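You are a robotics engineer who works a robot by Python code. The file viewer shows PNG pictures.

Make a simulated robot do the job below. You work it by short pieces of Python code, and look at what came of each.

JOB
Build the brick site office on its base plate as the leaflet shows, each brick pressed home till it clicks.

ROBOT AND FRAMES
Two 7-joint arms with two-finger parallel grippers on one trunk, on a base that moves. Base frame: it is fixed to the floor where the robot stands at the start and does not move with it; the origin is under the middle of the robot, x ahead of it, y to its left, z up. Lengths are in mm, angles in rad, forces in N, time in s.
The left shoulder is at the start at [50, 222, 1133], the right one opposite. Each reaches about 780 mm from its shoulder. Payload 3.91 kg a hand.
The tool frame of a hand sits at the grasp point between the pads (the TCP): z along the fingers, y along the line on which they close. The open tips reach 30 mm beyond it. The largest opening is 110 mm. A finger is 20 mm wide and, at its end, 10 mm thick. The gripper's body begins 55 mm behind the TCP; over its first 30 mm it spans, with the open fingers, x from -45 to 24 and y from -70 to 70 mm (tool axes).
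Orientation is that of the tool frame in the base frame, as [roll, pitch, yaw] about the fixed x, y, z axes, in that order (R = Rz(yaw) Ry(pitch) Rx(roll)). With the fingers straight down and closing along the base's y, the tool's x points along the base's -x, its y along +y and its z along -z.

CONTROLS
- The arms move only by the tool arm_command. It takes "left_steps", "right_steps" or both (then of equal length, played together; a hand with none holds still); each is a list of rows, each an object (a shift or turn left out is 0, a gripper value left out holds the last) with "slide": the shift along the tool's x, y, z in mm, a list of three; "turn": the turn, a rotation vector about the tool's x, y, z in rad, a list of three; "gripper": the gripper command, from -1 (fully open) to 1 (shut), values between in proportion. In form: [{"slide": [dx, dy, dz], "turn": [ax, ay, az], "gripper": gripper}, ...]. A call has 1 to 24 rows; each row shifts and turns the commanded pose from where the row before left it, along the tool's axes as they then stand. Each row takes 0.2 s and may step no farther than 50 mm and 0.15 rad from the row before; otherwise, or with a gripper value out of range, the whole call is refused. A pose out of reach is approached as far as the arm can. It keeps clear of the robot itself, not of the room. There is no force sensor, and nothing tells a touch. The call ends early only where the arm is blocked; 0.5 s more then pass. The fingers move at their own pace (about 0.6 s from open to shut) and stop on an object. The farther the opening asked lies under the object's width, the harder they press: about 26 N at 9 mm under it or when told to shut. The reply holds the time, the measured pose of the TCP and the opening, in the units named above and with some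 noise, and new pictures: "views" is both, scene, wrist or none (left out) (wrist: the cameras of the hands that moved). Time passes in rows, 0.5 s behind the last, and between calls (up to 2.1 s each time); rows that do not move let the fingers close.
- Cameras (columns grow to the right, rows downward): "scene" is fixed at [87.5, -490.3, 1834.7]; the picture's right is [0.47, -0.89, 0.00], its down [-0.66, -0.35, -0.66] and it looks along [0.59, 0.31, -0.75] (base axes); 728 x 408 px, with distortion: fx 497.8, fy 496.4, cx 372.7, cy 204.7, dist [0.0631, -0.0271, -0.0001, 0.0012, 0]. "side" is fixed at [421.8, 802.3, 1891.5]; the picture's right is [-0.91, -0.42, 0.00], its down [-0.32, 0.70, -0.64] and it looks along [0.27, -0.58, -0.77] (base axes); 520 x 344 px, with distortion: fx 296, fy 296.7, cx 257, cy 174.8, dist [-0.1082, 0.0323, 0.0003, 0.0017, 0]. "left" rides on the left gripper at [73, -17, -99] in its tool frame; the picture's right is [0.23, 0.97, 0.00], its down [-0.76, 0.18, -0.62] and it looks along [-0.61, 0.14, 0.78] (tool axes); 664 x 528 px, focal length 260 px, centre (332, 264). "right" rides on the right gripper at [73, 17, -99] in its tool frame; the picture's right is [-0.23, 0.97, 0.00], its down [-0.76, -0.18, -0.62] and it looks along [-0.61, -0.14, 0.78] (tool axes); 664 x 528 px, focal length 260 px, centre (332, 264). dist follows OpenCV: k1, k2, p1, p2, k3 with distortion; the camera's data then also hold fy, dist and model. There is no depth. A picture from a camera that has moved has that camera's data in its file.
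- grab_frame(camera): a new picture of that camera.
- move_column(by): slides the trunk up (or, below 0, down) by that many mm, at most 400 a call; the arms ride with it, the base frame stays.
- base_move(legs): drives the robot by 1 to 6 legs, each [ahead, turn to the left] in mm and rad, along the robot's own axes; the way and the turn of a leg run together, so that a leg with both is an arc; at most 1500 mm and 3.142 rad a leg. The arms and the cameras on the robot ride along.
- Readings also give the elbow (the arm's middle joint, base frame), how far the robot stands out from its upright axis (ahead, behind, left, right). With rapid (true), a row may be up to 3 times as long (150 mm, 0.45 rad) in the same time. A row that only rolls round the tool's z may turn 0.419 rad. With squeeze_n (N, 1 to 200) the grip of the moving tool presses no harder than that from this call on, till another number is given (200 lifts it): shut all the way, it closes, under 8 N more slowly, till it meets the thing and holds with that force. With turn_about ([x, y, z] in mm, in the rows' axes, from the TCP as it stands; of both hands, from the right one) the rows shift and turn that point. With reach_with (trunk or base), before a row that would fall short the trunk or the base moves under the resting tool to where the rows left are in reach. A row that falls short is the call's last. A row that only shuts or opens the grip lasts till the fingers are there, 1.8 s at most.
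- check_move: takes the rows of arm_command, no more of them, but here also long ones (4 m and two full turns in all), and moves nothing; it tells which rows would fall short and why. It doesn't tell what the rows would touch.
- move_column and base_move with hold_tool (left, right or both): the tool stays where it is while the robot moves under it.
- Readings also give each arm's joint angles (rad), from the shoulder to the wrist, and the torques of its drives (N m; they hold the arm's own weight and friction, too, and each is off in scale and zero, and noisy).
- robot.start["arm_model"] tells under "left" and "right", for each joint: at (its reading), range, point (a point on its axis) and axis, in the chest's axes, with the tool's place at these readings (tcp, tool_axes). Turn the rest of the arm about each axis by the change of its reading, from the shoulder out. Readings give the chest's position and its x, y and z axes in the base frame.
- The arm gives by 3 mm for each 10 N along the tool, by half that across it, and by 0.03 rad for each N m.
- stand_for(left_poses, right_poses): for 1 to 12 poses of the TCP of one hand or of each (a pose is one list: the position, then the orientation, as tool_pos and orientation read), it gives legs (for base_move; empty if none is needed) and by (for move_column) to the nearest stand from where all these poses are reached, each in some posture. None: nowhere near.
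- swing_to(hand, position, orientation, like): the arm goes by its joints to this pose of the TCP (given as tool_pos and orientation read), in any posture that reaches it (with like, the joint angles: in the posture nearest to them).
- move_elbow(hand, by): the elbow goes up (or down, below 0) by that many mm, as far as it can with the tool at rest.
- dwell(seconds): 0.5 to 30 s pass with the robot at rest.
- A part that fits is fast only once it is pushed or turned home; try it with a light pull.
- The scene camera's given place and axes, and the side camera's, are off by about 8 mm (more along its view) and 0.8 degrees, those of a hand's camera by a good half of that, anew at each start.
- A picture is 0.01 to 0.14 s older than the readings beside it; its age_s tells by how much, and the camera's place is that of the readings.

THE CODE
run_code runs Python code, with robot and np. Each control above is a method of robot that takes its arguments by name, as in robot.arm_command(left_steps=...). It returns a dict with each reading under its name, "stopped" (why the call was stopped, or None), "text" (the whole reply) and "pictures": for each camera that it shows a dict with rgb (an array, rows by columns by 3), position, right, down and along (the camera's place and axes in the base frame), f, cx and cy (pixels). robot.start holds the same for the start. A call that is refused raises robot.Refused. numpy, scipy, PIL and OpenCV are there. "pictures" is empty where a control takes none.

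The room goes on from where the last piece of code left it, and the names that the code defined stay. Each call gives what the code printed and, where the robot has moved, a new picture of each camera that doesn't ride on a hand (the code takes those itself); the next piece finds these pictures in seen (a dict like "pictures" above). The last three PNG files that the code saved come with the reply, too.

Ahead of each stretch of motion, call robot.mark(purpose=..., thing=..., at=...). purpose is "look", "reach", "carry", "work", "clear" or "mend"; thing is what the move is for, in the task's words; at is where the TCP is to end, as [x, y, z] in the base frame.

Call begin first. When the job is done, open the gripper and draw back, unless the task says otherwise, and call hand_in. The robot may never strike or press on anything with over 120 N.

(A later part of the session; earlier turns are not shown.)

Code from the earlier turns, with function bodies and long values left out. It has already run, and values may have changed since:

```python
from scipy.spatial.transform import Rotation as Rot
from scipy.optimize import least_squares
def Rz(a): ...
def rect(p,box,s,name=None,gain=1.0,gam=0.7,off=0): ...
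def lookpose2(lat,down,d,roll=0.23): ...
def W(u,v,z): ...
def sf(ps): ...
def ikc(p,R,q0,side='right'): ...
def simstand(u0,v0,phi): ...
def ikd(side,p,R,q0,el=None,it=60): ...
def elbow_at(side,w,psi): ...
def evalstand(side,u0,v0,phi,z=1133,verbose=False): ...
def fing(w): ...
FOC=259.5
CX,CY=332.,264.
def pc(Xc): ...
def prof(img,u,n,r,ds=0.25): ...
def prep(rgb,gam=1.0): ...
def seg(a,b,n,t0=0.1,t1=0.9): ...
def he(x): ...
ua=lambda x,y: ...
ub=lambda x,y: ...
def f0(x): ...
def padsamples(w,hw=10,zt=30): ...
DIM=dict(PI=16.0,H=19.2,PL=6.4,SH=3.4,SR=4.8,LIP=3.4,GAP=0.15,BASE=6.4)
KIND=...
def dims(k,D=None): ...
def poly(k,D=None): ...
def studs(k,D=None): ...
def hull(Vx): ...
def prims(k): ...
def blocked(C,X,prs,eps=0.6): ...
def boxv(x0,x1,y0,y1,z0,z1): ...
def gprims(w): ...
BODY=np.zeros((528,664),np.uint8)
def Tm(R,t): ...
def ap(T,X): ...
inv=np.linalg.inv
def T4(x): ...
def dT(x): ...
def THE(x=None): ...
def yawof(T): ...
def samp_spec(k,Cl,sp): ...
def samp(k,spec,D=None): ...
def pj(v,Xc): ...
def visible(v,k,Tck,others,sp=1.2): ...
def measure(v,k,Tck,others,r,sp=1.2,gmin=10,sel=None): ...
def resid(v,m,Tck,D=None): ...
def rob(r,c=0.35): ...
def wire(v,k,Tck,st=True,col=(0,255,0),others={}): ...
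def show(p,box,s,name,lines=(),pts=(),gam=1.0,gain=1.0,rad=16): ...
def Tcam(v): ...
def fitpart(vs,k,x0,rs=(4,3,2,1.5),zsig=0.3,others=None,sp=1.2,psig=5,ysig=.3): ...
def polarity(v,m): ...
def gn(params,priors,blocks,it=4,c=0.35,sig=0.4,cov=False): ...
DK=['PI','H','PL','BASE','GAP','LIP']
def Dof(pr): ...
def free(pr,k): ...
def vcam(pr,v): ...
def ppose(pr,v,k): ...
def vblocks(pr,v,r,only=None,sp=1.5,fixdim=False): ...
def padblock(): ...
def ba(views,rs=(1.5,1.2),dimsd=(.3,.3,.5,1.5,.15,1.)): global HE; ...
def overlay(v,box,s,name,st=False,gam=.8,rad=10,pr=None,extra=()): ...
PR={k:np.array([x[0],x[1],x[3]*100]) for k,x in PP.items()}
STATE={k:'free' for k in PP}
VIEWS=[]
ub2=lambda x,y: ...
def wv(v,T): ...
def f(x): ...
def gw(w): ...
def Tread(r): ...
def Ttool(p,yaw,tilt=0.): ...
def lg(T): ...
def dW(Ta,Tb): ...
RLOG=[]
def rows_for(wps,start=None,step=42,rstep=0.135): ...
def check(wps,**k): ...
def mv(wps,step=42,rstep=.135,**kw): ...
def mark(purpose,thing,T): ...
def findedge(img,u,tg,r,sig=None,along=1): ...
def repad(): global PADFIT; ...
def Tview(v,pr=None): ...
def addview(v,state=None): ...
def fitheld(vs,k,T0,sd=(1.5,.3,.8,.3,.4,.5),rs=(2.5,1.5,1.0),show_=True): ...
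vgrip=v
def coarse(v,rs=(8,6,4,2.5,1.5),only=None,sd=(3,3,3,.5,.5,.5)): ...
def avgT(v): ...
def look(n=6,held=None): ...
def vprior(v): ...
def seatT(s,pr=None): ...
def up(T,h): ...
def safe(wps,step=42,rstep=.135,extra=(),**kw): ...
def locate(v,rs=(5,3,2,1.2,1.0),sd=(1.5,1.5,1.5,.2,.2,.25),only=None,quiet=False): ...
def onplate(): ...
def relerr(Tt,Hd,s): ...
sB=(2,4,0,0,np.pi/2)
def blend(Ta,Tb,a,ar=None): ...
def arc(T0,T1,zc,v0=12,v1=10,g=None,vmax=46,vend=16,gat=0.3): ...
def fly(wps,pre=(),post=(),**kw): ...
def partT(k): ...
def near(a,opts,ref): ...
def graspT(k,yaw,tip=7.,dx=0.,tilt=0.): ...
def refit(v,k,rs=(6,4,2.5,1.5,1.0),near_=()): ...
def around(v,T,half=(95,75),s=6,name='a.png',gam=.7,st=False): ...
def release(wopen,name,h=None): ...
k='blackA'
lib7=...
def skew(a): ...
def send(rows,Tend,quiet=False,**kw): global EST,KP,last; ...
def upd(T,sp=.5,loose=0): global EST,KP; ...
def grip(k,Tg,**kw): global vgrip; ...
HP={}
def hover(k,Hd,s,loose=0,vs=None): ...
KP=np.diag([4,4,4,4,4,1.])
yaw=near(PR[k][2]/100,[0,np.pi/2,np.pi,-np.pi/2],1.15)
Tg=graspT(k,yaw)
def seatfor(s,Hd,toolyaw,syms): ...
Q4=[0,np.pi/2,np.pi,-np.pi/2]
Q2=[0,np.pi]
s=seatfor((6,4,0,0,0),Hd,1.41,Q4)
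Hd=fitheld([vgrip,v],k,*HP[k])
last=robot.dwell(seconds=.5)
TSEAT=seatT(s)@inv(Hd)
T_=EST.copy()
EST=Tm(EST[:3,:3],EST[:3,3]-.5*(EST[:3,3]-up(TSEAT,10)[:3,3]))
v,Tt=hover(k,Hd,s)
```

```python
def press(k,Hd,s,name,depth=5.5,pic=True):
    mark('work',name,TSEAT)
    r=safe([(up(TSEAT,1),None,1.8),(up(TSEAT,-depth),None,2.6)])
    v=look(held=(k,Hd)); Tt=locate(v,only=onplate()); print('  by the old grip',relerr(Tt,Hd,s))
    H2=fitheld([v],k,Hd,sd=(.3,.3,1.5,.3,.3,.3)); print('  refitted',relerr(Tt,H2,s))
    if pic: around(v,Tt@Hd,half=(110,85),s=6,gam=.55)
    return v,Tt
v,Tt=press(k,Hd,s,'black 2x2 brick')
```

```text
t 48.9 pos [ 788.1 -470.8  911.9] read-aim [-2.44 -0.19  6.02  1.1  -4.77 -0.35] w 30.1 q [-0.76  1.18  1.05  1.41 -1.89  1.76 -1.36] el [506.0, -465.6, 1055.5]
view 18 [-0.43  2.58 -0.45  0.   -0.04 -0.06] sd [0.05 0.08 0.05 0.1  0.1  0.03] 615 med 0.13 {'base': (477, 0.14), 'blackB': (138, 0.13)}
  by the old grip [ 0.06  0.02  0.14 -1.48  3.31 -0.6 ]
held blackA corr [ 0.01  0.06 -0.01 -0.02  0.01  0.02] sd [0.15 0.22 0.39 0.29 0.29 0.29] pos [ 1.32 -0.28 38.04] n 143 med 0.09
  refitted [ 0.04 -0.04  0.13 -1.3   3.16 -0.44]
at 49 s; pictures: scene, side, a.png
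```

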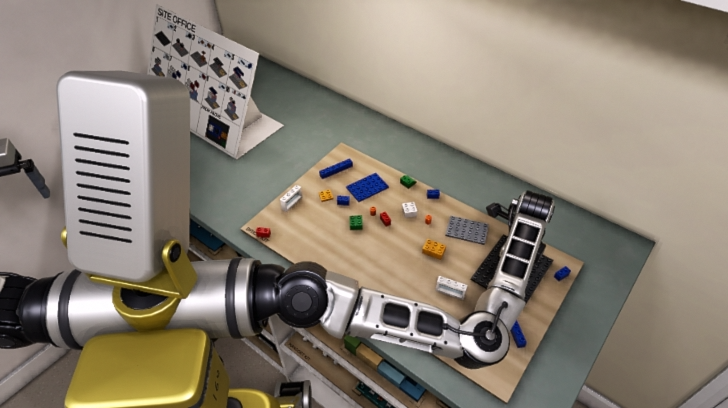

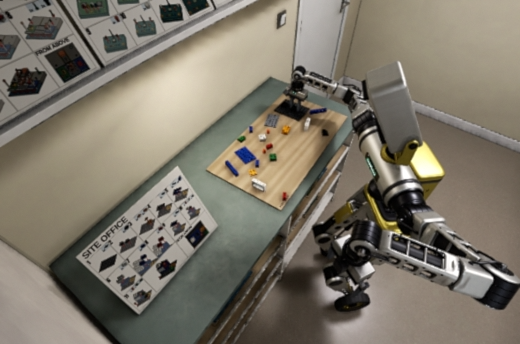

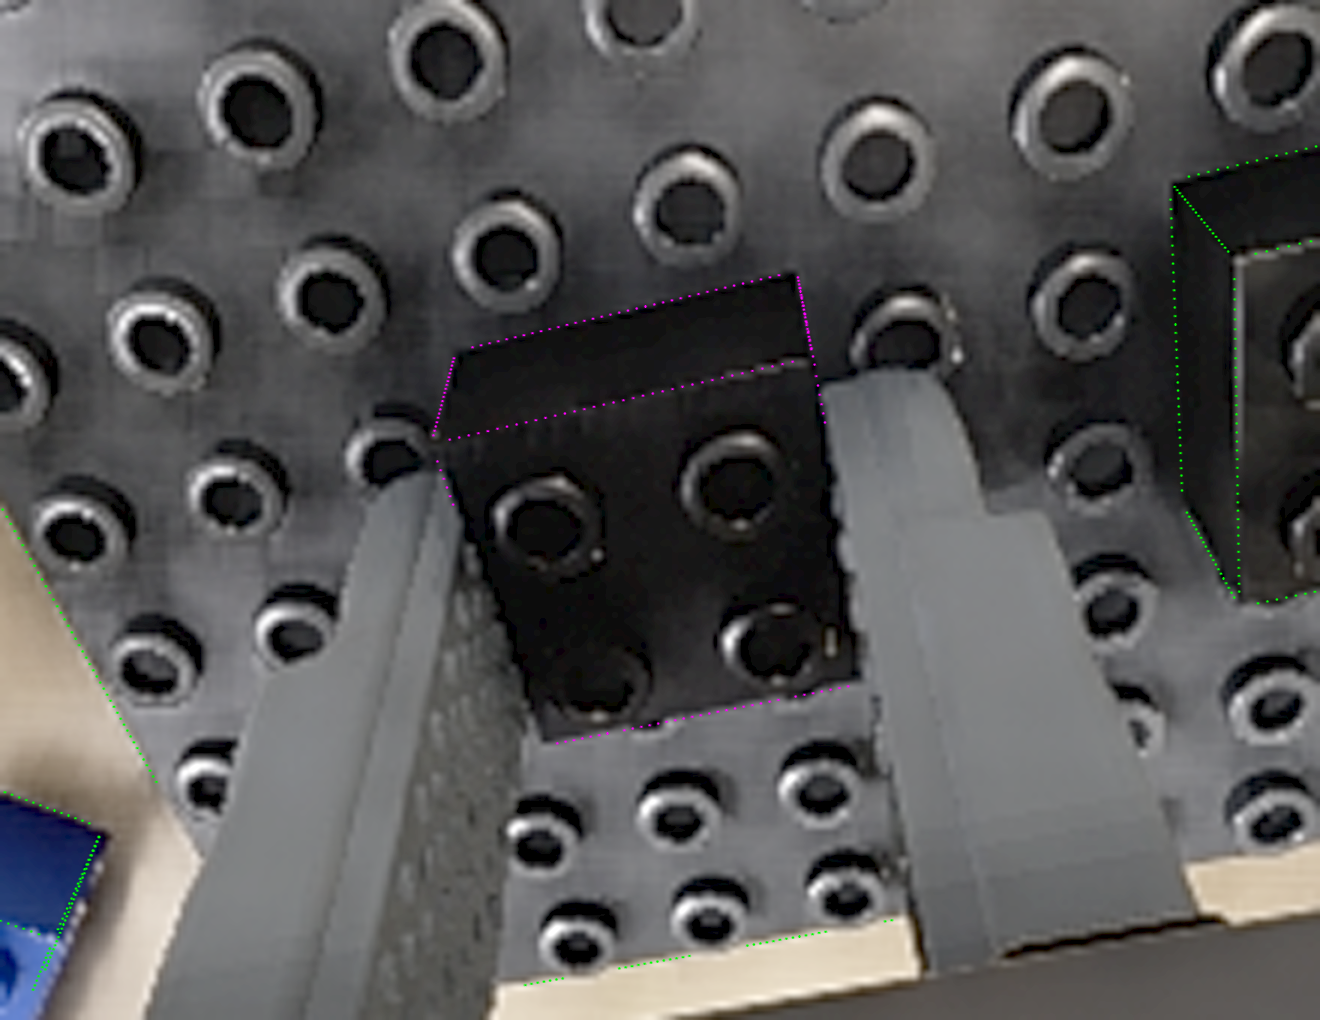

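```python
lib8=r'''
def hover(k,Hd,s,loose=0):
    global KP
    v=look(held=(k,Hd)); Tt=locate(v,only=onplate(),sd=(2,2,1.5,.2,.2,.4)); KP[:3,:3]+=np.eye(3)*.3; upd(Tt,.35,loose); PV.append(v)
    print('  measured',relerr(Tt,Hd,s),' filtered',relerr(EST,Hd,s)); return v,Tt
PV=[]
def rebase(vs):
    """move the plate in the map so that these views agree with the readings"""
    global EST,TSEAT
    d=np.mean([dW(v['Tt'],Tview(v)) for v in vs],0); c=np.mean([Tview(v)[:3,3] for v in vs],0)
    M=Tm(Rz(d[5]/1000*.7),np.zeros(3)); M[:3,3]=c-M[:3,:3]@c+np.r_[d[:2],0]
    Tb=M@free(PR,'base'); PR['base']=np.array([Tb[0,3],Tb[1,3],100*near(yawof(Tb),[0],2.98)]); EST=M@EST; TSEAT=M@TSEAT
    print('plate',PR['base'],'shift',d[[0,1,2,5]]); PV.clear()
def letgo(k,s,wopen,name,v):
    rebase(PV[-1:]+[v]); STATE[k]=s
    T=up(TSEAT,-.7); mark('clear',name,up(T,40))
    return send(rows_for([(T,None)],step=4)+[{},{'gripper':gw(wopen)}],T,quiet=True)
def approach(k,name,ref,opts,wopen,zc,v0=18,tip=7.,hov=30,dx=0.,tilt=0.,near_=(),half=(95,75)):
    yaw=near(PR[k][2]/100,opts,ref); Tg=graspT(k,yaw,tip,dx,tilt); print('yaw',yaw)
    mark('reach',name,Tg); fly(arc(EST,up(Tg,hov),zc,v0=v0,v1=4,g=gw(wopen)))
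    v=look(); Tt=refit(v,k,near_=near_); upd(Tt,.9)
    yaw=near(PR[k][2]/100,opts,yaw); around(v,partT(k),half=half,s=5,name='c.png')
    return graspT(k,yaw,tip,dx,tilt)
def shifted(T,off): T=T.copy(); T[:3,3]+=free(PR,'base')[:3,:3]@np.array(off,float); return T
def carry(k,Hd,s,name,zc,h,off=(0,0),v0=12,v1=14):
    global TSEAT
    TSEAT=seatT(s)@inv(Hd); mark('carry',name,TSEAT)
    fly(arc(EST,shifted(TSEAT,[off[0],off[1],h]),zc,v0=v0,v1=v1))
    v,Tt=hover(k,Hd,s,loose=.7); overlay(v,(60,0,664,330),2.6,'b.png',gam=.7)
    H=fitheld([v,vgrip],k,*HP[k]); TSEAT=seatT(s)@inv(H); v['held']=(k,H)
    return H
def worst(k,e):
    _,a,b,h=dims(k); return np.hypot(e[0],e[1])+(0 if KIND[k][0]=='round' else abs(e[5])/1000*np.hypot(a-8,b-8))
def lineup(k,Hd,s,off=(0,0),tol=.5,h=4.5,tries=3):
    for i in range(tries+1):
        o=off if i==0 else (0,0)
        safe([(shifted(TSEAT,[o[0],o[1],h if i==0 else 4.2]),None,9)])
        v,Tt=hover(k,Hd,s); e=relerr(Tt,Hd,s)
        if worst(k,e)<tol: return True
    return False
'''
open('lib8.py','w').write(lib8); exec(lib8)
letgo(k,s,42,'black 2x2 brick',v)
k='yellow'; Tg=approach(k,'yellow 2x3 brick',1.41,Q2,48,955)
```

```text
plate [ 803.79 -470.99  298.15] shift [-2.47  0.84 -0.45 -0.58]
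yaw 1.6188474816455234
t 51.9 pos [ 769.4 -291.7  932.9] read-aim [-1.73 -0.88 -1.09 -0.97 -0.64  3.15] w 47.4 q [-0.76  1.33  0.89  1.9  -1.7   1.73 -0.93] el [538.6, -461.5, 1081.1]
refit yellow [ 770.83 -291.9  -151.82] moved [-0.3  -1.08  0.45] view [ 0.04  0.01 -0.45  0.01  0.    0.  ] {'yellow': (214, 0.13)}
at 52 s; pictures: scene, side, c.png
```

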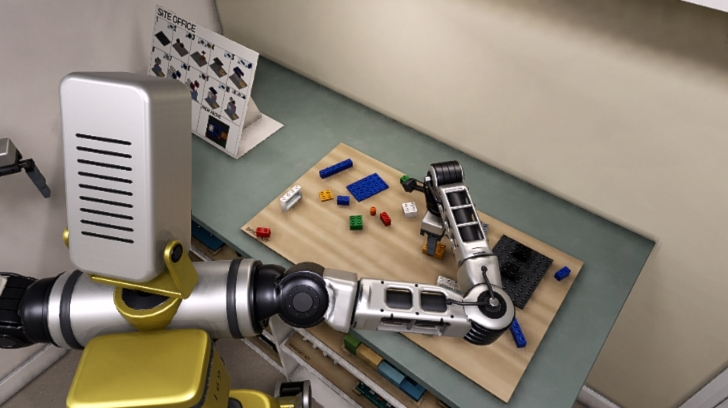

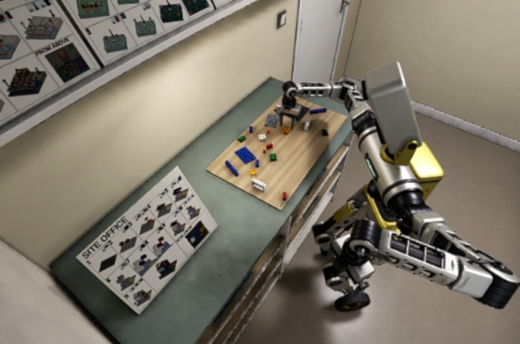

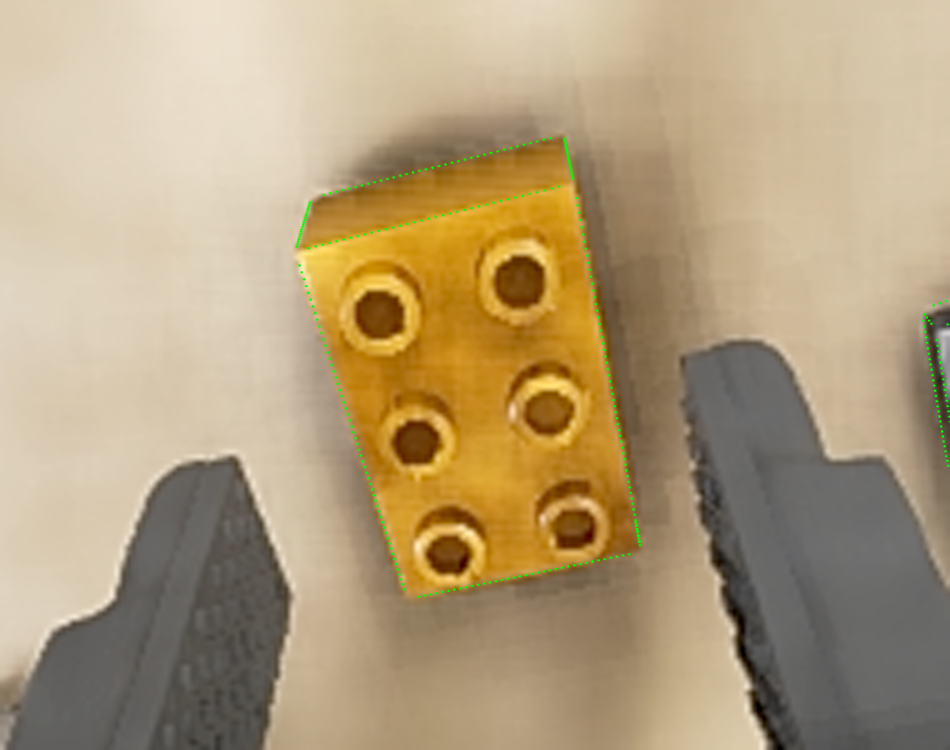

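```python
Hd=grip(k,Tg)
s=seatfor((8.5,4,0,0,0),Hd,-.16,Q2)
Hd=carry(k,Hd,s,'yellow 2x3 brick',950,25,off=(1.5,0),v1=5)
```

```text
t 53.3 pos [ 771.  -291.6  904.3] read-aim [ 0.17  0.3   0.31 -0.97 -0.64 -3.34] w 30.6 q [-0.79  1.33  0.81  1.89 -1.73  1.64 -0.93] el [534.2, -462.4, 1078.4]
held yellow corr [-0.54  0.01 -0.53  0.01  0.   -0.07] sd [0.13 0.08 0.29 0.19 0.19 0.26] pos [ 0.54 -0.19 37.41] n 197 med 0.12
t 56.6 pos [ 747.  -462.8  937.2] read-aim [ 0.55 -0.87  1.43  2.37 -0.64 -2.6 ] w 30.6 q [-0.81  1.06  1.23  1.62 -1.92  1.92  0.26] el [473.1, -469.6, 1033.7]
view 21 [-0.5   0.8  -1.07 -0.01 -0.25 -0.59] sd [0.1  0.11 0.1  0.13 0.15 0.09] 406 med 0.16 {'base': (205, 0.13), 'blackB': (24, 0.14), 'blackA': (177, 0.29)}
  measured [ 0.97  1.39 26.84 -2.98 -2.42  3.81]  filtered [ 0.93  1.39 26.64 -0.13 -0.34  2.41]
held yellow corr [-0.49 -0.02 -0.65  0.01 -0.04 -0.03] sd [0.1  0.07 0.22 0.19 0.18 0.23] pos [ 0.49 -0.22 37.54] n 395 med 0.19
at 57 s; pictures: scene, side, b.png
```

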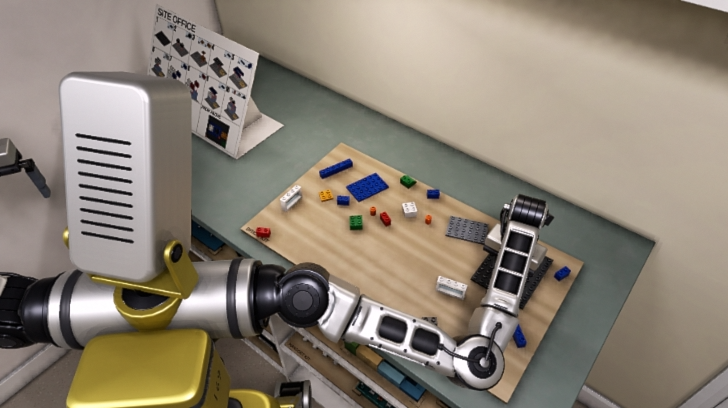

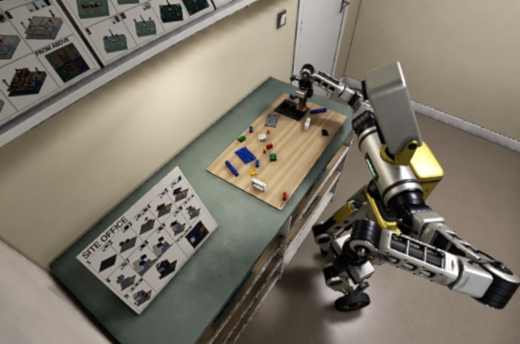

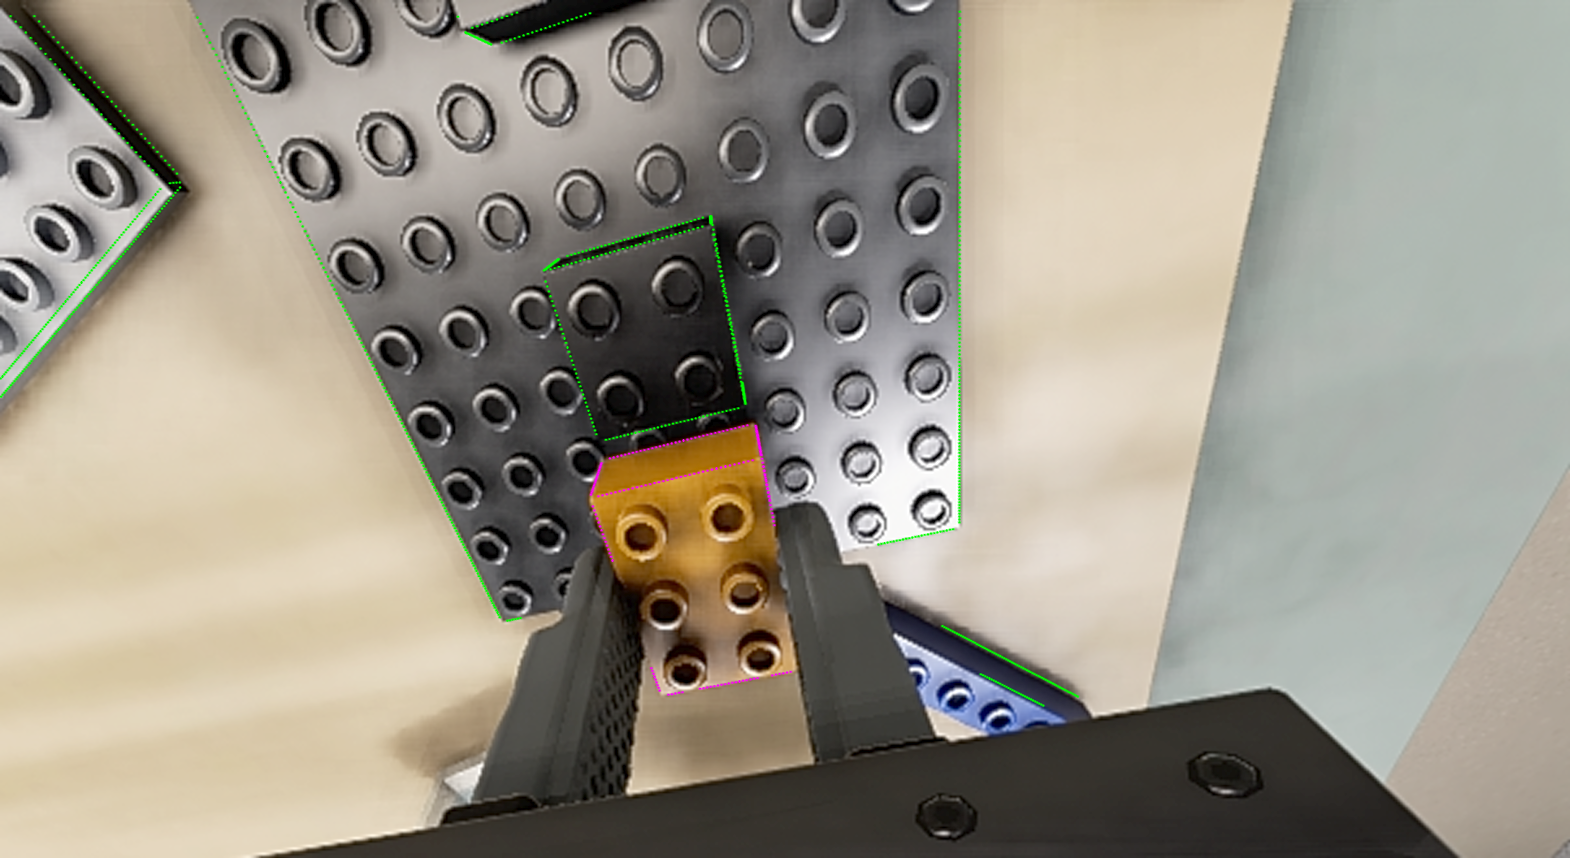

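```python
ok=lineup(k,Hd,s,off=(.8,0)); print(ok)
if ok: v,Tt=press(k,Hd,s,'yellow 2x3 brick',depth=6.5)
```

```text
t 57.6 pos [ 747.6 -461.1  915.5] read-aim [ 0.42  0.97  0.11  2.49 -0.28  0.83] w 30.6 q [-0.8   1.03  1.17  1.63 -1.93  1.86  0.26] el [466.6, -467.6, 1027.7]
view 22 [ 0.6   0.23 -0.09 -0.09 -0.3  -0.18] sd [0.06 0.09 0.09 0.12 0.14 0.09] 358 med 0.16 {'base': (197, 0.12), 'blackB': (14, 0.06), 'blackA': (147, 0.19)}
  measured [ 0.76 -0.89  4.22 -2.24 -3.64  2.94]  filtered [ 0.68 -0.64  4.28 -0.25 -0.35  1.15]
t 58.1 pos [ 747.8 -462.1  914. ] read-aim [-0.17  0.1  -1.09  2.8   1.69  0.82] w 30.6 q [-0.8   1.04  1.17  1.62 -1.93  1.86  0.25] el [467.0, -468.9, 1028.6]
view 23 [-0.28  0.61 -0.95 -0.1  -0.28 -0.14] sd [0.06 0.09 0.09 0.12 0.14 0.09] 393 med 0.17 {'base': (197, 0.12), 'blackB': (17, 0.08), 'blackA': (179, 0.22)}
  measured [ 0.37  0.14  3.94 -2.01 -5.41  2.46]  filtered [ 0.15  0.16  4.   -0.16 -0.5   0.7 ]
True
t 59.6 pos [ 748.6 -462.1  910.3] read-aim [ 0.63  0.1   5.91 -1.14 -2.73 -2.18] w 30.6 q [-0.8   1.03  1.15  1.62 -1.94  1.84  0.25] el [469.0, -466.7, 1028.6]
view 24 [-0.19 -0.2  -1.07 -0.09 -0.29 -0.18] sd [0.06 0.08 0.08 0.11 0.13 0.08] 378 med 0.18 {'base': (195, 0.12), 'blackB': (16, 0.13), 'blackA': (167, 0.24)}
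  by the old grip [ 0.11  0.02  0.6   1.63 -0.52 -0.85]
held yellow corr [ 0.19 -0.08 -0.3   0.01  0.1   0.02] sd [0.16 0.09 0.31 0.28 0.27 0.26] pos [ 0.3  -0.29 37.84] n 156 med 0.13
  refitted [ 0.3  -0.05  0.3   1.69  0.51 -0.6 ]
at 60 s; pictures: scene, side, a.png
```

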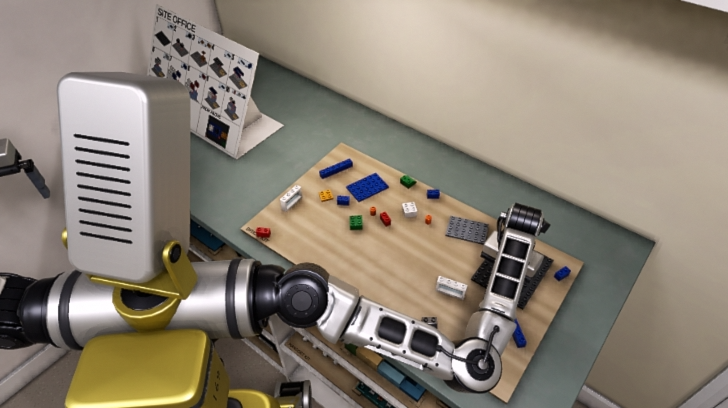

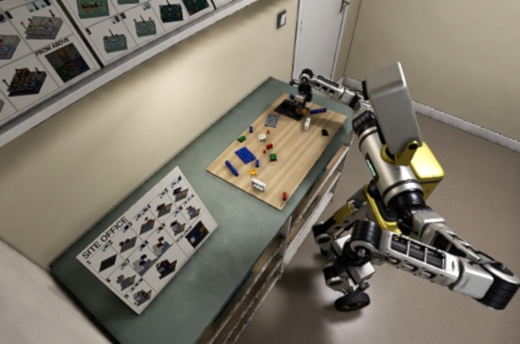

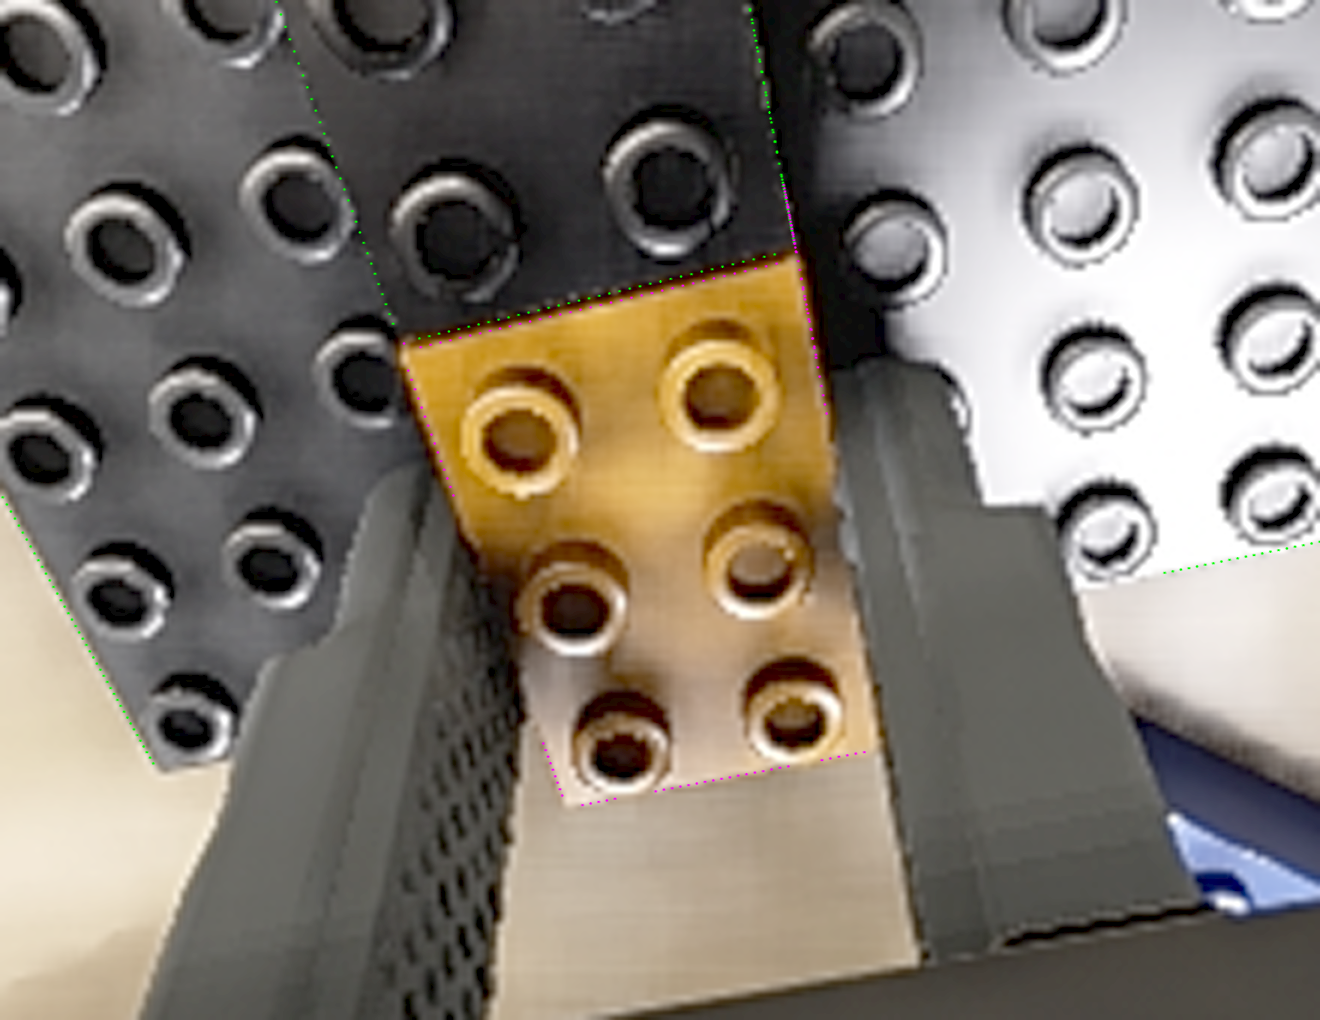

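```python
vp=v
lib9=r'''
RH=[2.9,3.4]
def holemeas(v,k,Tck,others,r,gmin=12):
    st=studs(k); an=np.arange(12)*np.pi/6+.13; c=np.c_[np.cos(an),np.sin(an),0*an]; tgl=np.c_[-np.sin(an),np.cos(an),0*an]
    Cn=np.repeat(st,12,0); Cc=np.tile(c,(len(st),1)); Dd=np.tile(tgl,(len(st),1)); X=Cn+Cc*RH[0]+[0,0,RH[1]]; Xc=ap(Tck,X)
    ok=Xc[:,2]>20; u=pj(v,Xc); ok&=(u[:,0]>5)&(u[:,0]<658)&(u[:,1]>5)&(u[:,1]<520)
    ok&=BODY[np.clip(u[:,1].astype(int)+4,0,527),np.clip(u[:,0].astype(int),0,663)]==0
    Th=THE(); ok&=~blocked(Th[:3,3],ap(Th,Xc),gprims(v['w']),eps=0)
    for n,T in others.items():
        if n==k or not ok.any(): continue
        Ti=inv(T); _,a,b,h=dims(n); ok&=~blocked(Ti[:3,3],ap(Ti,Xc),[hull(boxv(-a-1,a+1,-b-1,b+1,0,h+(3 if Ti[2,3]>0 else 0)))],eps=0)
    ok=np.repeat(ok.reshape(-1,12).all(1),12)
    if not ok.any(): return None
    X,Cn,Cc,Dd,u=X[ok],Cn[ok],Cc[ok],Dd[ok],u[ok]; tg=pj(v,ap(Tck,X+.2*Dd))-u; tg/=np.linalg.norm(tg,axis=1)[:,None]
    e,n,g,d=findedge(v['img'],u,tg,r,along=0); ok=g>gmin
    if ok.sum()<6: return None
    return dict(k=k,X=X[ok],Cn=Cn[ok],Cc=Cc[ok],e=e[ok],n=n[ok],g=g[ok],w=np.clip(g[ok]/50,.3,1))
'''
open('lib9.py','w').write(lib9); exec(lib9)
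DIM.update(PI=16.0,H=19.2,PL=6.4,BASE=6.4,GAP=0.2); PR['dim'][:5]=[16,19.2,6.4,6.4,.2]
PR['base_1']=np.array([805.77-.7*np.cos(2.98)-1.2*np.sin(2.98),-470.53-.7*np.sin(2.98)+1.2*np.cos(2.98),298.19])
for w_ in VIEWS:
    if w_['id'] in('13','14','15','16','17','18'): w_.setdefault('alias',{})['base']='base_1'
for vid in ('6','9','15','17','18','22','24'):
    w_=[a for a in VIEWS if a['id']==vid][0]; locate(w_,rs=(1.2,1.),only=[a for a,b in w_['state'].items() if a=='base' or b!='free'],quiet=True,sd=(2,2,1.5,.2,.2,.4))
    ci=inv(vcam(PR,w_)); Ts_={a:ci@ppose(PR,w_,a) for a in w_['state']}; Ts_[w_['held'][0]]=inv(THE())@w_['held'][1]
    for a in ('base','blackB','blackA','yellow','blue6b'):
        if a not in Ts_: continue
        m=holemeas(w_,a,Ts_[a],Ts_,1.2)
        if not m: continue
        f=lambda x:((pc(ap(Ts_[a],m['Cn']+m['Cc']*x[0]+[x[2],x[3],x[1]]))-m['e'])*m['n']).sum(1)
        s_=least_squares(lambda x:np.r_[rob(f(x)),(x[1]-3.4)*.3],[2.9,3.4,0,0]); print(vid,a,len(m['e']),s_.x,np.median(np.abs(f(s_.x))).round(2))
```

```text
6 base 240 [ 3.08  3.52 -0.05 -0.03] 0.13
6 blackB 38 [3.11 3.38 0.31 0.02] 0.19
6 yellow 62 [ 3.39  3.51 -0.02 -0.08] 0.32
6 blue6b 72 [3.14 3.74 0.04 0.18] 0.17
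9 base 602 [ 3.06  3.96  0.21 -0.03] 0.22
9 blackB 19 [ 3.15  3.41  0.3  -0.38] 0.21
9 blue6b 11 [ 3.01  3.4   0.71 -0.53] 0.14
15 base 530 [ 3.09  4.17  0.08 -0.08] 0.2
15 blackB 40 [3.14 3.44 0.22 0.33] 0.29
15 blackA 26 [ 3.19  3.81 -0.27  0.09] 0.19
15 blue6b 24 [3.07 3.54 0.53 0.36] 0.12
17 base 504 [ 3.1   4.18  0.07 -0.08] 0.2
17 blackB 40 [ 3.11  4.07 -0.07 -0.05] 0.25
17 blackA 25 [ 3.18  3.76 -0.27  0.06] 0.17
17 blue6b 20 [3.32 3.48 0.12 0.24] 0.34
18 base 485 [ 3.08  4.16  0.08 -0.08] 0.21
18 blackB 41 [3.05 3.85 0.05 0.11] 0.21
18 blackA 27 [ 3.18  4.03 -0.21  0.22] 0.2
18 blue6b 10 [3.11 3.4  0.19 0.32] 0.38
22 base 362 [ 3.12  4.44 -0.07 -0.04] 0.23
22 blackA 35 [3.15 4.21 0.2  0.08] 0.19
22 yellow 63 [ 3.09  4.46 -0.17 -0.03] 0.16
24 base 356 [ 3.14  4.34 -0.09 -0.06] 0.26
24 blackA 36 [3.09 3.87 0.19 0.21] 0.29
24 yellow 63 [ 3.09  4.46 -0.16 -0.02] 0.16
at 60 s; pictures: none, as the robot has not moved
```

```python
lib10=r'''
RH=[3.1,4.2]; PR['rh']=np.array(RH); DIM['SH']=4.0
def vblocks(pr,v,r,only=None,sp=1.5,fixdim=False,holes=True):
    ci=inv(vcam(pr,v)); Ts={k:ci@ppose(pr,v,k) for k in v['state']}; oth=dict(Ts); out=[]
    if 'held' in v: oth[v['held'][0]]=inv(THE(pr['he']))@v['held'][1]
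    for k in Ts:
        if (only and k not in only) or k in v.get('skip',()): continue
        own=k if v['state'][k]=='free' else 'base'; own=v.get('alias',{}).get(own,own); bk='bias' if 'Tt' in v else 'sbias'
        m=measure(v,k,Ts[k],oth,r,sp if 'Tt' in v else 2.5)
        if m and len(m['e'])>=6:
            m['pol']=polarity(v,m)
            def fn(pr,v=v,k=k,m=m,bk=bk): return resid(v,m,inv(vcam(pr,v))@ppose(pr,v,k),None if fixdim else Dof(pr))-pr[bk][0]*m['pol']
            fn.m=m; fn.v=v
            out.append((['he','v'+v['id'],own,'zb','dim',bk],fn,m['w']*(0.6 if 'Tt' in v else .4)*(.5 if k[:3] in('win','whi') else 1)))
        if holes and 'Tt' in v and r<=1.6 and 0<Ts[k][2,3]<230:
            m=holemeas(v,k,Ts[k],oth,min(r,1.2))
            if m:
                m['k']=k+'.'
                def fn(pr,v=v,k=k,m=m): return ((pc(ap(inv(vcam(pr,v))@ppose(pr,v,k),m['Cn']+m['Cc']*pr['rh'][0]+[0,0,pr['rh'][1]]))-m['e'])*m['n']).sum(1)
                fn.m=m; fn.v=v; out.append((['he','v'+v['id'],own,'zb','dim','rh'],fn,m['w']*.45))
    return out
def fitheld(vs,k,T0,sd=(1.5,.3,.8,.3,.4,.5),rs=(2.5,1.5,1.0,1.0),show_=True):
    pr={'h':np.zeros(6)}; Ci=inv(THE())
    for r in rs:
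        bl=[]
        for v in vs:
            Tc_=Ci@T0@dT(pr['h']); oth={}
            if v is not vgrip: ci=inv(vcam(PR,v)); oth={n:ci@ppose(PR,v,n) for n,s in v['state'].items() if s!='free'}
            ms=[(measure(v,k,Tc_,oth,r,sp=.8,gmin=8),.4)]+([(holemeas(v,k,Tc_,oth,r,gmin=8),.6)] if r<1.3 else [])
            for m,w in ms:
                if m: bl.append((['h'],lambda pr,v=v,m=m:resid(v,m,Ci@T0@dT(pr['h'])),m['w']*w))
        s=gn(pr,{'h':(np.zeros(6),sd)},bl,it=3,c=r/4)
    rr=np.concatenate([b[1](pr) for b in bl]); T=T0@dT(pr['h'])
    if show_: print('held',k,'corr',pr['h'],'sd',s['h'],'pos',T[:3,3],'n',len(rr),'med',np.median(np.abs(rr)).round(2))
    return T
'''
open('lib10.py','w').write(lib10); exec(lib10)
VW={a['id']:a for a in VIEWS}
sel=[VW[i] for i in ('1','2','4','6','7','9','15','17','21','23')]
pri={'he':(np.zeros(6),[4,4,4,.6,.6,.6]),'hw':(np.array([9.6]),.5),'zb':(np.array([867.]),3),'bias':(np.zeros(1),.3),'rh':(np.array([3.1,4.]),.6),'dim':(np.array([16,19.2,6.4,6.4,.2,7.4]),np.array([.002,.01,.01,.01,.1,.3]))}
for a in PR:
    if a.rstrip('0123456789_') in KIND or a in KIND: pri[a]=(PR[a].copy(),[3,3,5])
for w_ in sel: pri['v'+w_['id']]=vprior(w_)
for r_ in (1.5,1.1):
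    bl=[padblock()]
    for w_ in sel: bl+=vblocks(PR,w_,r_)
    sd=gn(PR,pri,bl,it=3,c=r_/4); HE=PR['he'].copy(); RH[:]=PR['rh']; DIM.update({a:round(float(b),2) for a,b in zip(DK,PR['dim'])})
for a in ('he','zb','bias','rh','dim','base','base_0','base_1'): print(a,PR[a],sd[a])
for w_ in sel: print(w_['id'],PR['v'+w_['id']],np.median(np.abs(np.concatenate([b[1](PR) for b in bl[1:] if b[1].v is w_]))).round(2))
for vid,s_,vg in (('11',sB,['5','6']),('18',STATE['blackA'],['14','15']),('24',s,['20','21','22']),('10',sB,['5','6']),('23',s,['20','21','22'])):
    w_=VW[vid]; kk=w_['held'][0]; Tt_=locate(w_,rs=(2,1.2,1.),only=[a for a,b in w_['state'].items() if a=='base' or b!='free'],quiet=True,sd=(2,2,1.5,.2,.2,.4))
    H_=fitheld([VW[i] for i in vg[1:]]+[w_],kk,w_['held'][1],sd=(.5,.5,1,.2,.2,.3),show_=False)
    Tb=Tt_@H_; print(vid,kk,H_[:3,3],dW(Tb,ppose(PR,dict(w_,state={'k':s_}),'k')))
```

```text
he [-4.98 -1.07  0.11 -0.21  0.09  0.51] [0.1  0.16 0.23 0.07 0.1  0.11]
zb [866.89] [0.3]
bias [-0.07] [0.03]
rh [3.1  4.13] [0.01 0.04]
dim [16.   19.2   6.4   6.4   0.27  7.49] [0.   0.01 0.01 0.01 0.01 0.17]
base [ 803.58 -471.25  298.25] [0.22 0.23 0.14]
base_0 [ 805.62 -470.34  298.15] [0.21 0.22 0.14]
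base_1 [ 805.68 -471.09  298.05] [0.21 0.24 0.15]
1 [ 0.04  0.27  0.34 -0.08 -0.   -0.07] 0.11
2 [ 0.07  0.36  0.2  -0.04  0.03 -0.03] 0.2
4 [-0.44  0.27  0.59 -0.01  0.03  0.02] 0.13
6 [ 1.22  0.21 -0.28 -0.07 -0.05  0.11] 0.13
7 [ 0.    0.5  -0.17  0.03  0.07  0.18] 0.19
9 [0.42 0.27 0.06 0.09 0.07 0.17] 0.19
15 [0.36 0.33 0.59 0.02 0.02 0.03] 0.16
17 [ 0.14  0.89 -0.17 -0.03 -0.01  0.14] 0.18
21 [-0.77  1.13 -0.56  0.12 -0.02 -0.46] 0.22
23 [-0.49  0.96 -0.61 -0.04 -0.15 -0.19] 0.23
11 blackB [-0.38 -0.18 37.47] [ 0.   -0.14 -0.24 -2.    4.68  0.6 ]
18 blackA [ 1.42 -0.28 37.98] [ 0.02  0.08  0.1   1.15 -3.11 -0.57]
24 yellow [ 0.55 -0.23 37.33] [-0.05  0.04  0.58 -1.25 -0.03 -2.83]
10 blackB [-0.41 -0.18 37.53] [-0.03 -0.14  2.9  -4.21  1.97  0.35]
23 yellow [ 0.58 -0.22 37.29] [-0.3  -0.06  3.97  3.09  4.46  0.34]
at 60 s; pictures: none, as the robot has not moved
```

```python
Hd=fitheld([VW['21'],VW['22'],vp],k,Hd,sd=(.5,.5,1,.2,.2,.3))
r=safe([(up(TSEAT,-10),None,2)])
v=look(held=(k,Hd)); Tt=locate(v,only=onplate(),sd=(2,2,1.5,.2,.2,.4)); print(relerr(Tt,Hd,s)); H2=fitheld([v],k,Hd,sd=(.3,.3,1.5,.3,.3,.3)); print(relerr(Tt,H2,s)); vp=v
r=safe([(up(TSEAT,1.5),None,4)])
v=look(held=(k,Hd)); Tt=locate(v,only=onplate(),sd=(2,2,2.5,.4,.4,.4)); print(relerr(Tt,Hd,s)); H2=fitheld([v],k,Hd,sd=(.3,.3,1.5,.3,.3,.3)); print(relerr(Tt,H2,s))
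d=np.abs(v['rgb'].astype(int)-vp['rgb']).astype(np.uint8)
show(dict(rgb=d),(0,0,664,330),2.3,'a.png',gain=4)
```

```text
held yellow corr [-0.06 -0.01  0.21  0.02 -0.02 -0.11] sd [0.1  0.05 0.16 0.18 0.17 0.17] pos [ 0.55 -0.23 37.33] n 670 med 0.19
t 60.2 pos [ 748.6 -462.   910.1] read-aim [ 0.63  0.2   9.21 -1.14 -2.73 -2.18] w 30.6 q [-0.8   1.03  1.15  1.61 -1.94  1.84  0.25] el [469.0, -466.7, 1028.6]
view 25 [-0.41  0.16 -0.46  0.   -0.19 -0.21] sd [0.05 0.06 0.07 0.1  0.12 0.06] 804 med 0.22 {'base': (187, 0.14), 'base.': (387, 0.24), 'blackB': (15, 0.12), 'blackA': (176, 0.26), 'blackA.': (39, 0.43)}
[ 0.06 -0.04  0.07  0.82  0.41 -2.79]
held yellow corr [ 0.04 -0.01 -0.05  0.01  0.03 -0.03] sd [0.16 0.08 0.27 0.27 0.27 0.23] pos [ 0.51 -0.24 37.38] n 207 med 0.15
[ 0.1  -0.05  0.01  0.9   0.72 -3.13]
t 61.1 pos [ 748.9 -462.1  910.7] read-aim [ 0.93  0.1  -1.69 -0.82 -0.76 -4.18] w 30.6 q [-0.8   1.03  1.16  1.62 -1.94  1.85  0.26] el [469.0, -466.7, 1028.6]
view 26 [-0.89  0.8   0.27 -0.06 -0.3  -0.39] sd [0.05 0.07 0.08 0.12 0.14 0.06] 801 med 0.21 {'base': (186, 0.13), 'base.': (386, 0.24), 'blackB': (16, 0.08), 'blackA': (175, 0.24), 'blackA.': (38, 0.38)}
[ 0.06 -0.06  0.11  0.96 -2.61 -2.67]
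held yellow corr [ 0.04 -0.01 -0.03  0.01  0.03 -0.03] sd [0.16 0.08 0.26 0.27 0.27 0.23] pos [ 0.51 -0.24 37.36] n 206 med 0.16
[ 0.1  -0.07  0.07  1.08 -2.28 -3.  ]
at 61 s; pictures: scene, side, a.png
```

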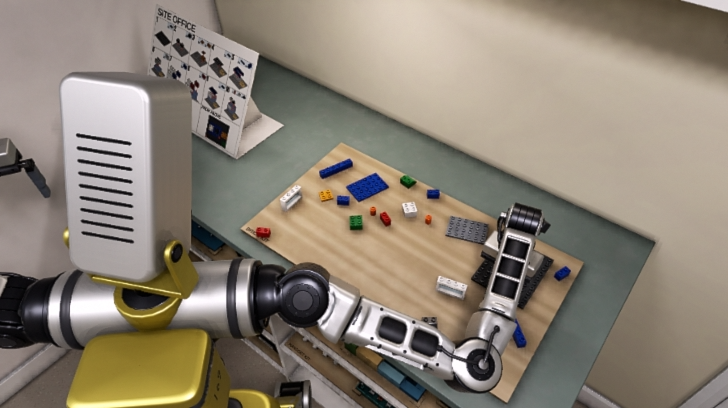

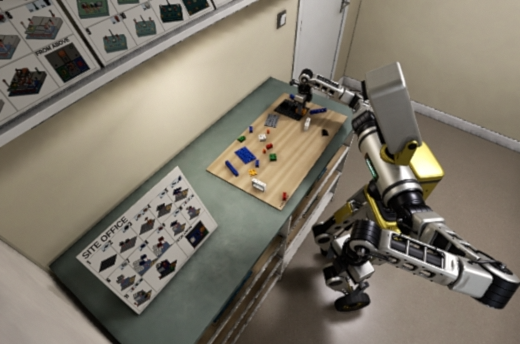

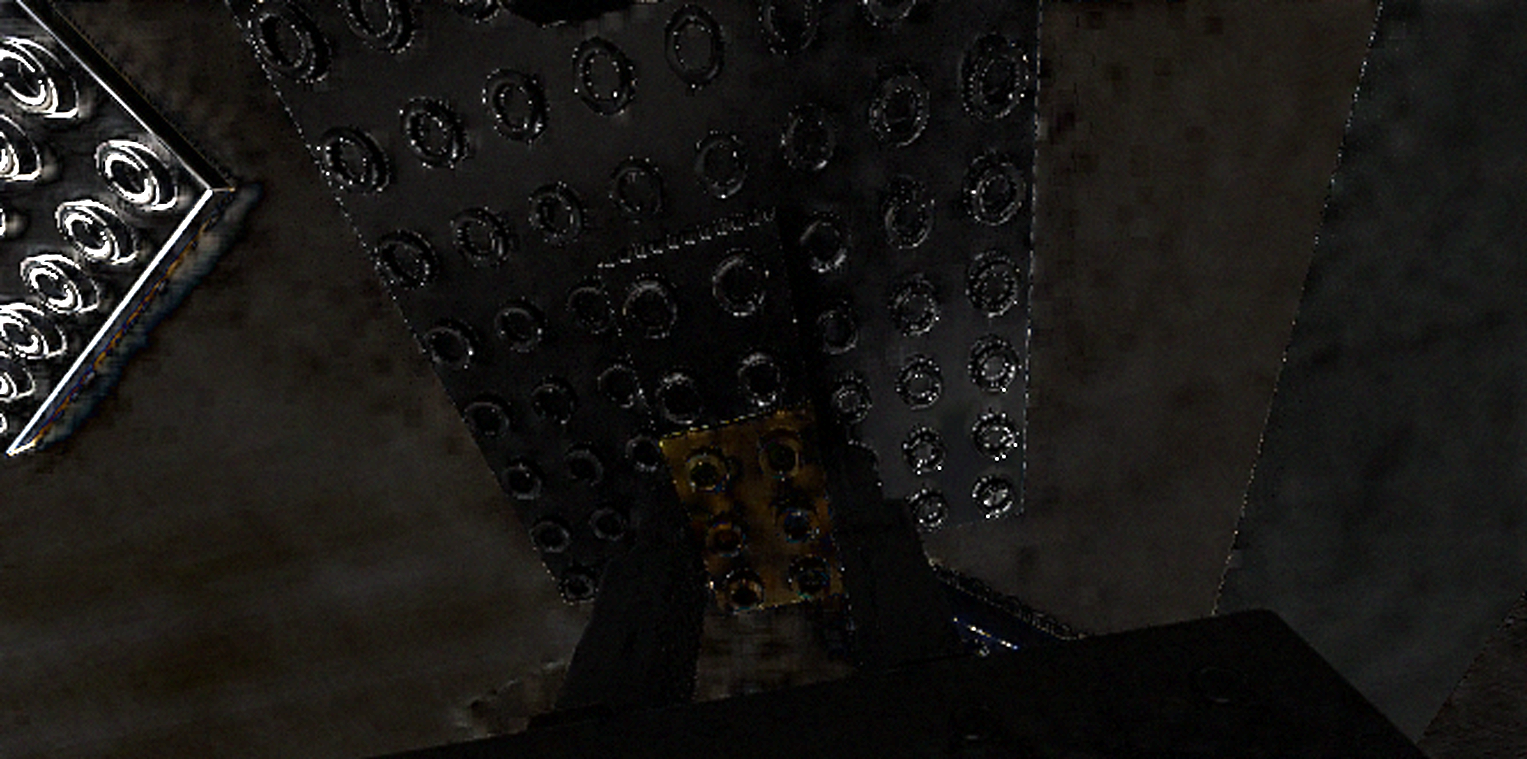

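```python
Th_=THE()
def onx(u,x):
    d=Th_[:3,:3]@np.r_[(np.array(u)-[CX,CY])/FOC,1]; return Th_[:3,3]+d*(x-Th_[0,3])/d[0]
print([onx(ua(*q),9.7)[1:].round(1).tolist() for q in [(735,165),(690,205),(590,370),(475,430),(330,645),(100,950)]])
print([onx(ub(*q),9.7)[1:].round(1).tolist() for q in [(290,122),(340,145),(480,295),(612,292),(790,462),(1180,790)]])
lib11=r'''
def boxpts(x0,x1,y0,y1,z0,z1,d=2.5):
    g=[np.linspace(a,b,max(2,int(abs(b-a)/d)+1)) for a,b in((x0,x1),(y0,y1),(z0,z1))]
    X=np.stack(np.meshgrid(*g,indexing='ij'),-1); m=np.zeros(X.shape[:3],bool); m[[0,-1]]=1; m[:,[0,-1]]=1; m[:,:,[0,-1]]=1; return X[m]
def handpts(w):
    f=[]
    for s in(-1,1):
        y=w/2; f+=[boxpts(-10,10,s*y,s*(y+10),10,30),boxpts(-10,10,s*y,s*(y+16),-20,10),boxpts(-11,11,s*y,s*(y+20),-55,-20)]
    return {'fingers':np.vstack(f),'body':boxpts(-45,24,-70,70,-85,-55,4),'camera':boxpts(48,98,-8,42,-125,-82,4)}
def clearance(T,w,skip=(),top=3):
    out=[]
    for part,X in handpts(w).items():
        Xw=ap(T,X); res=[]
        for n in STATE:
            if n in skip: continue
            Tn=ppose(PR,{'state':STATE},n); _,a,b,h=dims(n); Xl=ap(inv(Tn),Xw); q=np.abs(Xl-[0,0,(h+4)/2])-[a,b,(h+4)/2]
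            res.append((round(float((np.linalg.norm(np.maximum(q,0),axis=1)+np.minimum(q.max(1),0)).min()),1),n))
        out.append((part,sorted(res)[:top]))
    print(out)
def press(k,Hd,s,name,depth=9,pic=True):
    mark('work',name,TSEAT)
    r=safe([(up(TSEAT,1),None,1.8),(up(TSEAT,-depth),None,3)])
    v=look(held=(k,Hd)); Tt=locate(v,only=onplate(),sd=(2,2,2.5,.3,.3,.4)); print('  by the old grip',relerr(Tt,Hd,s))
    H2=fitheld([v],k,Hd,sd=(.3,.3,1.5,.3,.3,.3)); print('  refitted',relerr(Tt,H2,s))
    if pic: around(v,Tt@Hd,half=(110,85),s=6,gam=.55)
    return v,Tt
'''
open('lib11.py','w').write(lib11); exec(lib11)
letgo(k,s,42,'yellow 2x3 brick',v)
k='yplate'; clearance(graspT(k,near(PR[k][2]/100,Q4,.84),1),46,skip=[k])
Tg=approach(k,'yellow 2x2 plate',.84,Q4,46,955,tip=.9,hov=32)
```

```text
[[-61.3, 29.5], [-63.0, 24.8], [-62.3, 5.1], [-68.1, 0.9], [-67.7, -18.0], [-68.7, -37.9]]
[[62.8, 28.5], [64.1, 23.8], [63.4, 2.9], [68.8, 0.5], [68.2, -17.0], [68.7, -41.0]]
plate [ 804.37 -470.6   298.06] shift [ 0.81  0.75 -0.2  -2.68]
[('fingers', [(14.2, 'blue2b'), (19.7, 'winA'), (23.6, 'blueplate')]), ('body', [(43.6, 'winA'), (62.8, 'blue2b'), (74.5, 'blue6a')]), ('camera', [(89.8, 'blue6a'), (89.8, 'winA'), (110.4, 'blueplate')])]
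yaw 0.8395493500898175
t 65.4 pos [807.6  29.8 929. ] read-aim [ 1.98 -0.84 -0.79 -2.48 -1.26 -4.55] w 45.2 q [-1.12  2.52  0.83  1.5  -1.14  1.17  0.36] el [691.1, -209.7, 1223.7]
refit yplate [804.38  29.96 -76.96] moved [-1.24 -0.69 -3.83] view [ 0.05  0.02 -0.45 -0.   -0.01 -0.  ] {'yplate': (186, 0.1), 'yplate.': (48, 0.12)}
at 65 s; pictures: scene, side, c.png
```

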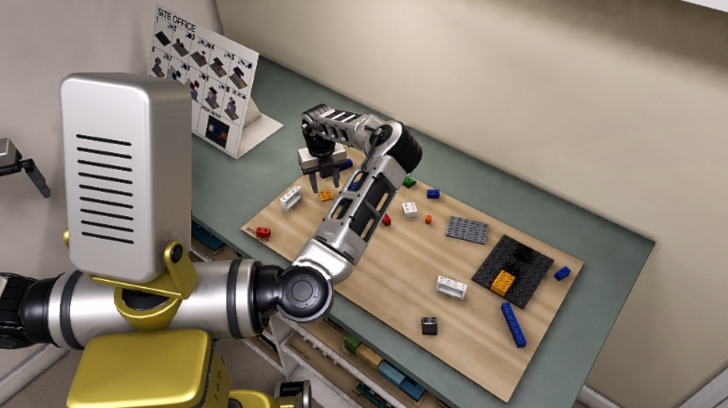

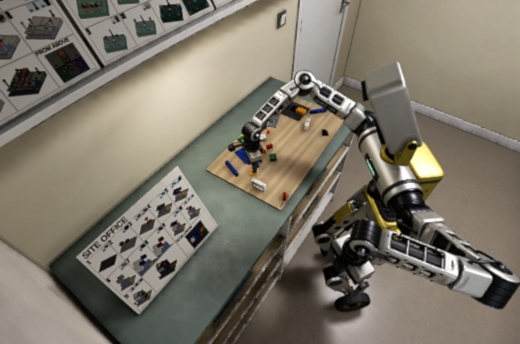

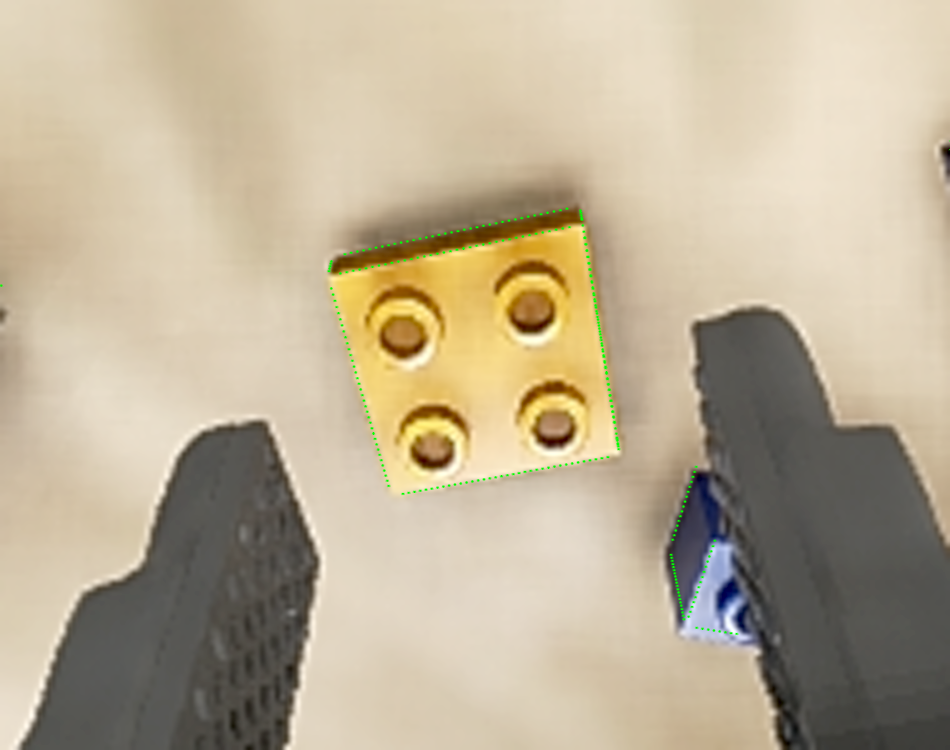

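```python
_send=send
def send(rows,Tend,quiet=False,**kw):
    c=robot.check_move(right_steps=rows)['text']
    if 'every row is in reach' not in c: raise RuntimeError(c)
    return _send(rows,Tend,quiet,**kw)
Hd=grip(k,Tg)
s=seatfor((8,4,1,0,0),Hd,-.16,Q4)
Hd=carry(k,Hd,s,'yellow 2x2 plate',955,11,v1=8)
```

```text
t 67.0 pos [804.1  29.1 898.7] read-aim [-0.28 -0.86  0.91  1.87 -2.38 -0.21] w 30.8 q [-1.16  2.53  0.79  1.5  -1.16  1.09  0.41] el [695.3, -205.8, 1213.4]
held yplate corr [-0.01 -0.27 -0.5   0.03 -0.01 -0.04] sd [0.09 0.18 0.36 0.2  0.2  0.26] pos [-0.28 -0.21 31.89] n 171 med 0.11
t 70.2 pos [ 754.5 -464.6  934.3] read-aim [-2.65 -1.45 -1.07  2.16  4.08  1.63] w 30.8 q [-0.83  1.09  1.22  1.59 -1.9   1.89  0.25] el [478.0, -470.5, 1041.3]
view 29 [-0.12 -1.44 -1.07 -0.17 -0.03 -0.2 ] sd [0.08 0.08 0.08 0.11 0.13 0.06] 985 med 0.21 {'base': (207, 0.1), 'base.': (424, 0.24), 'blackB': (61, 0.38), 'blackA': (181, 0.18), 'blackA.': (31, 0.51), 'yellow': (81, 0.14)}
  measured [ 2.79  0.12 11.57 -0.12 -4.93  2.61]  filtered [ 2.57  0.13 11.55  0.08 -0.55  1.68]
held yplate corr [ 0.   -0.27 -0.4   0.02 -0.01 -0.04] sd [0.07 0.15 0.3  0.19 0.2  0.24] pos [-0.27 -0.2  31.79] n 341 med 0.2
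at 70 s; pictures: scene, side, b.png
```

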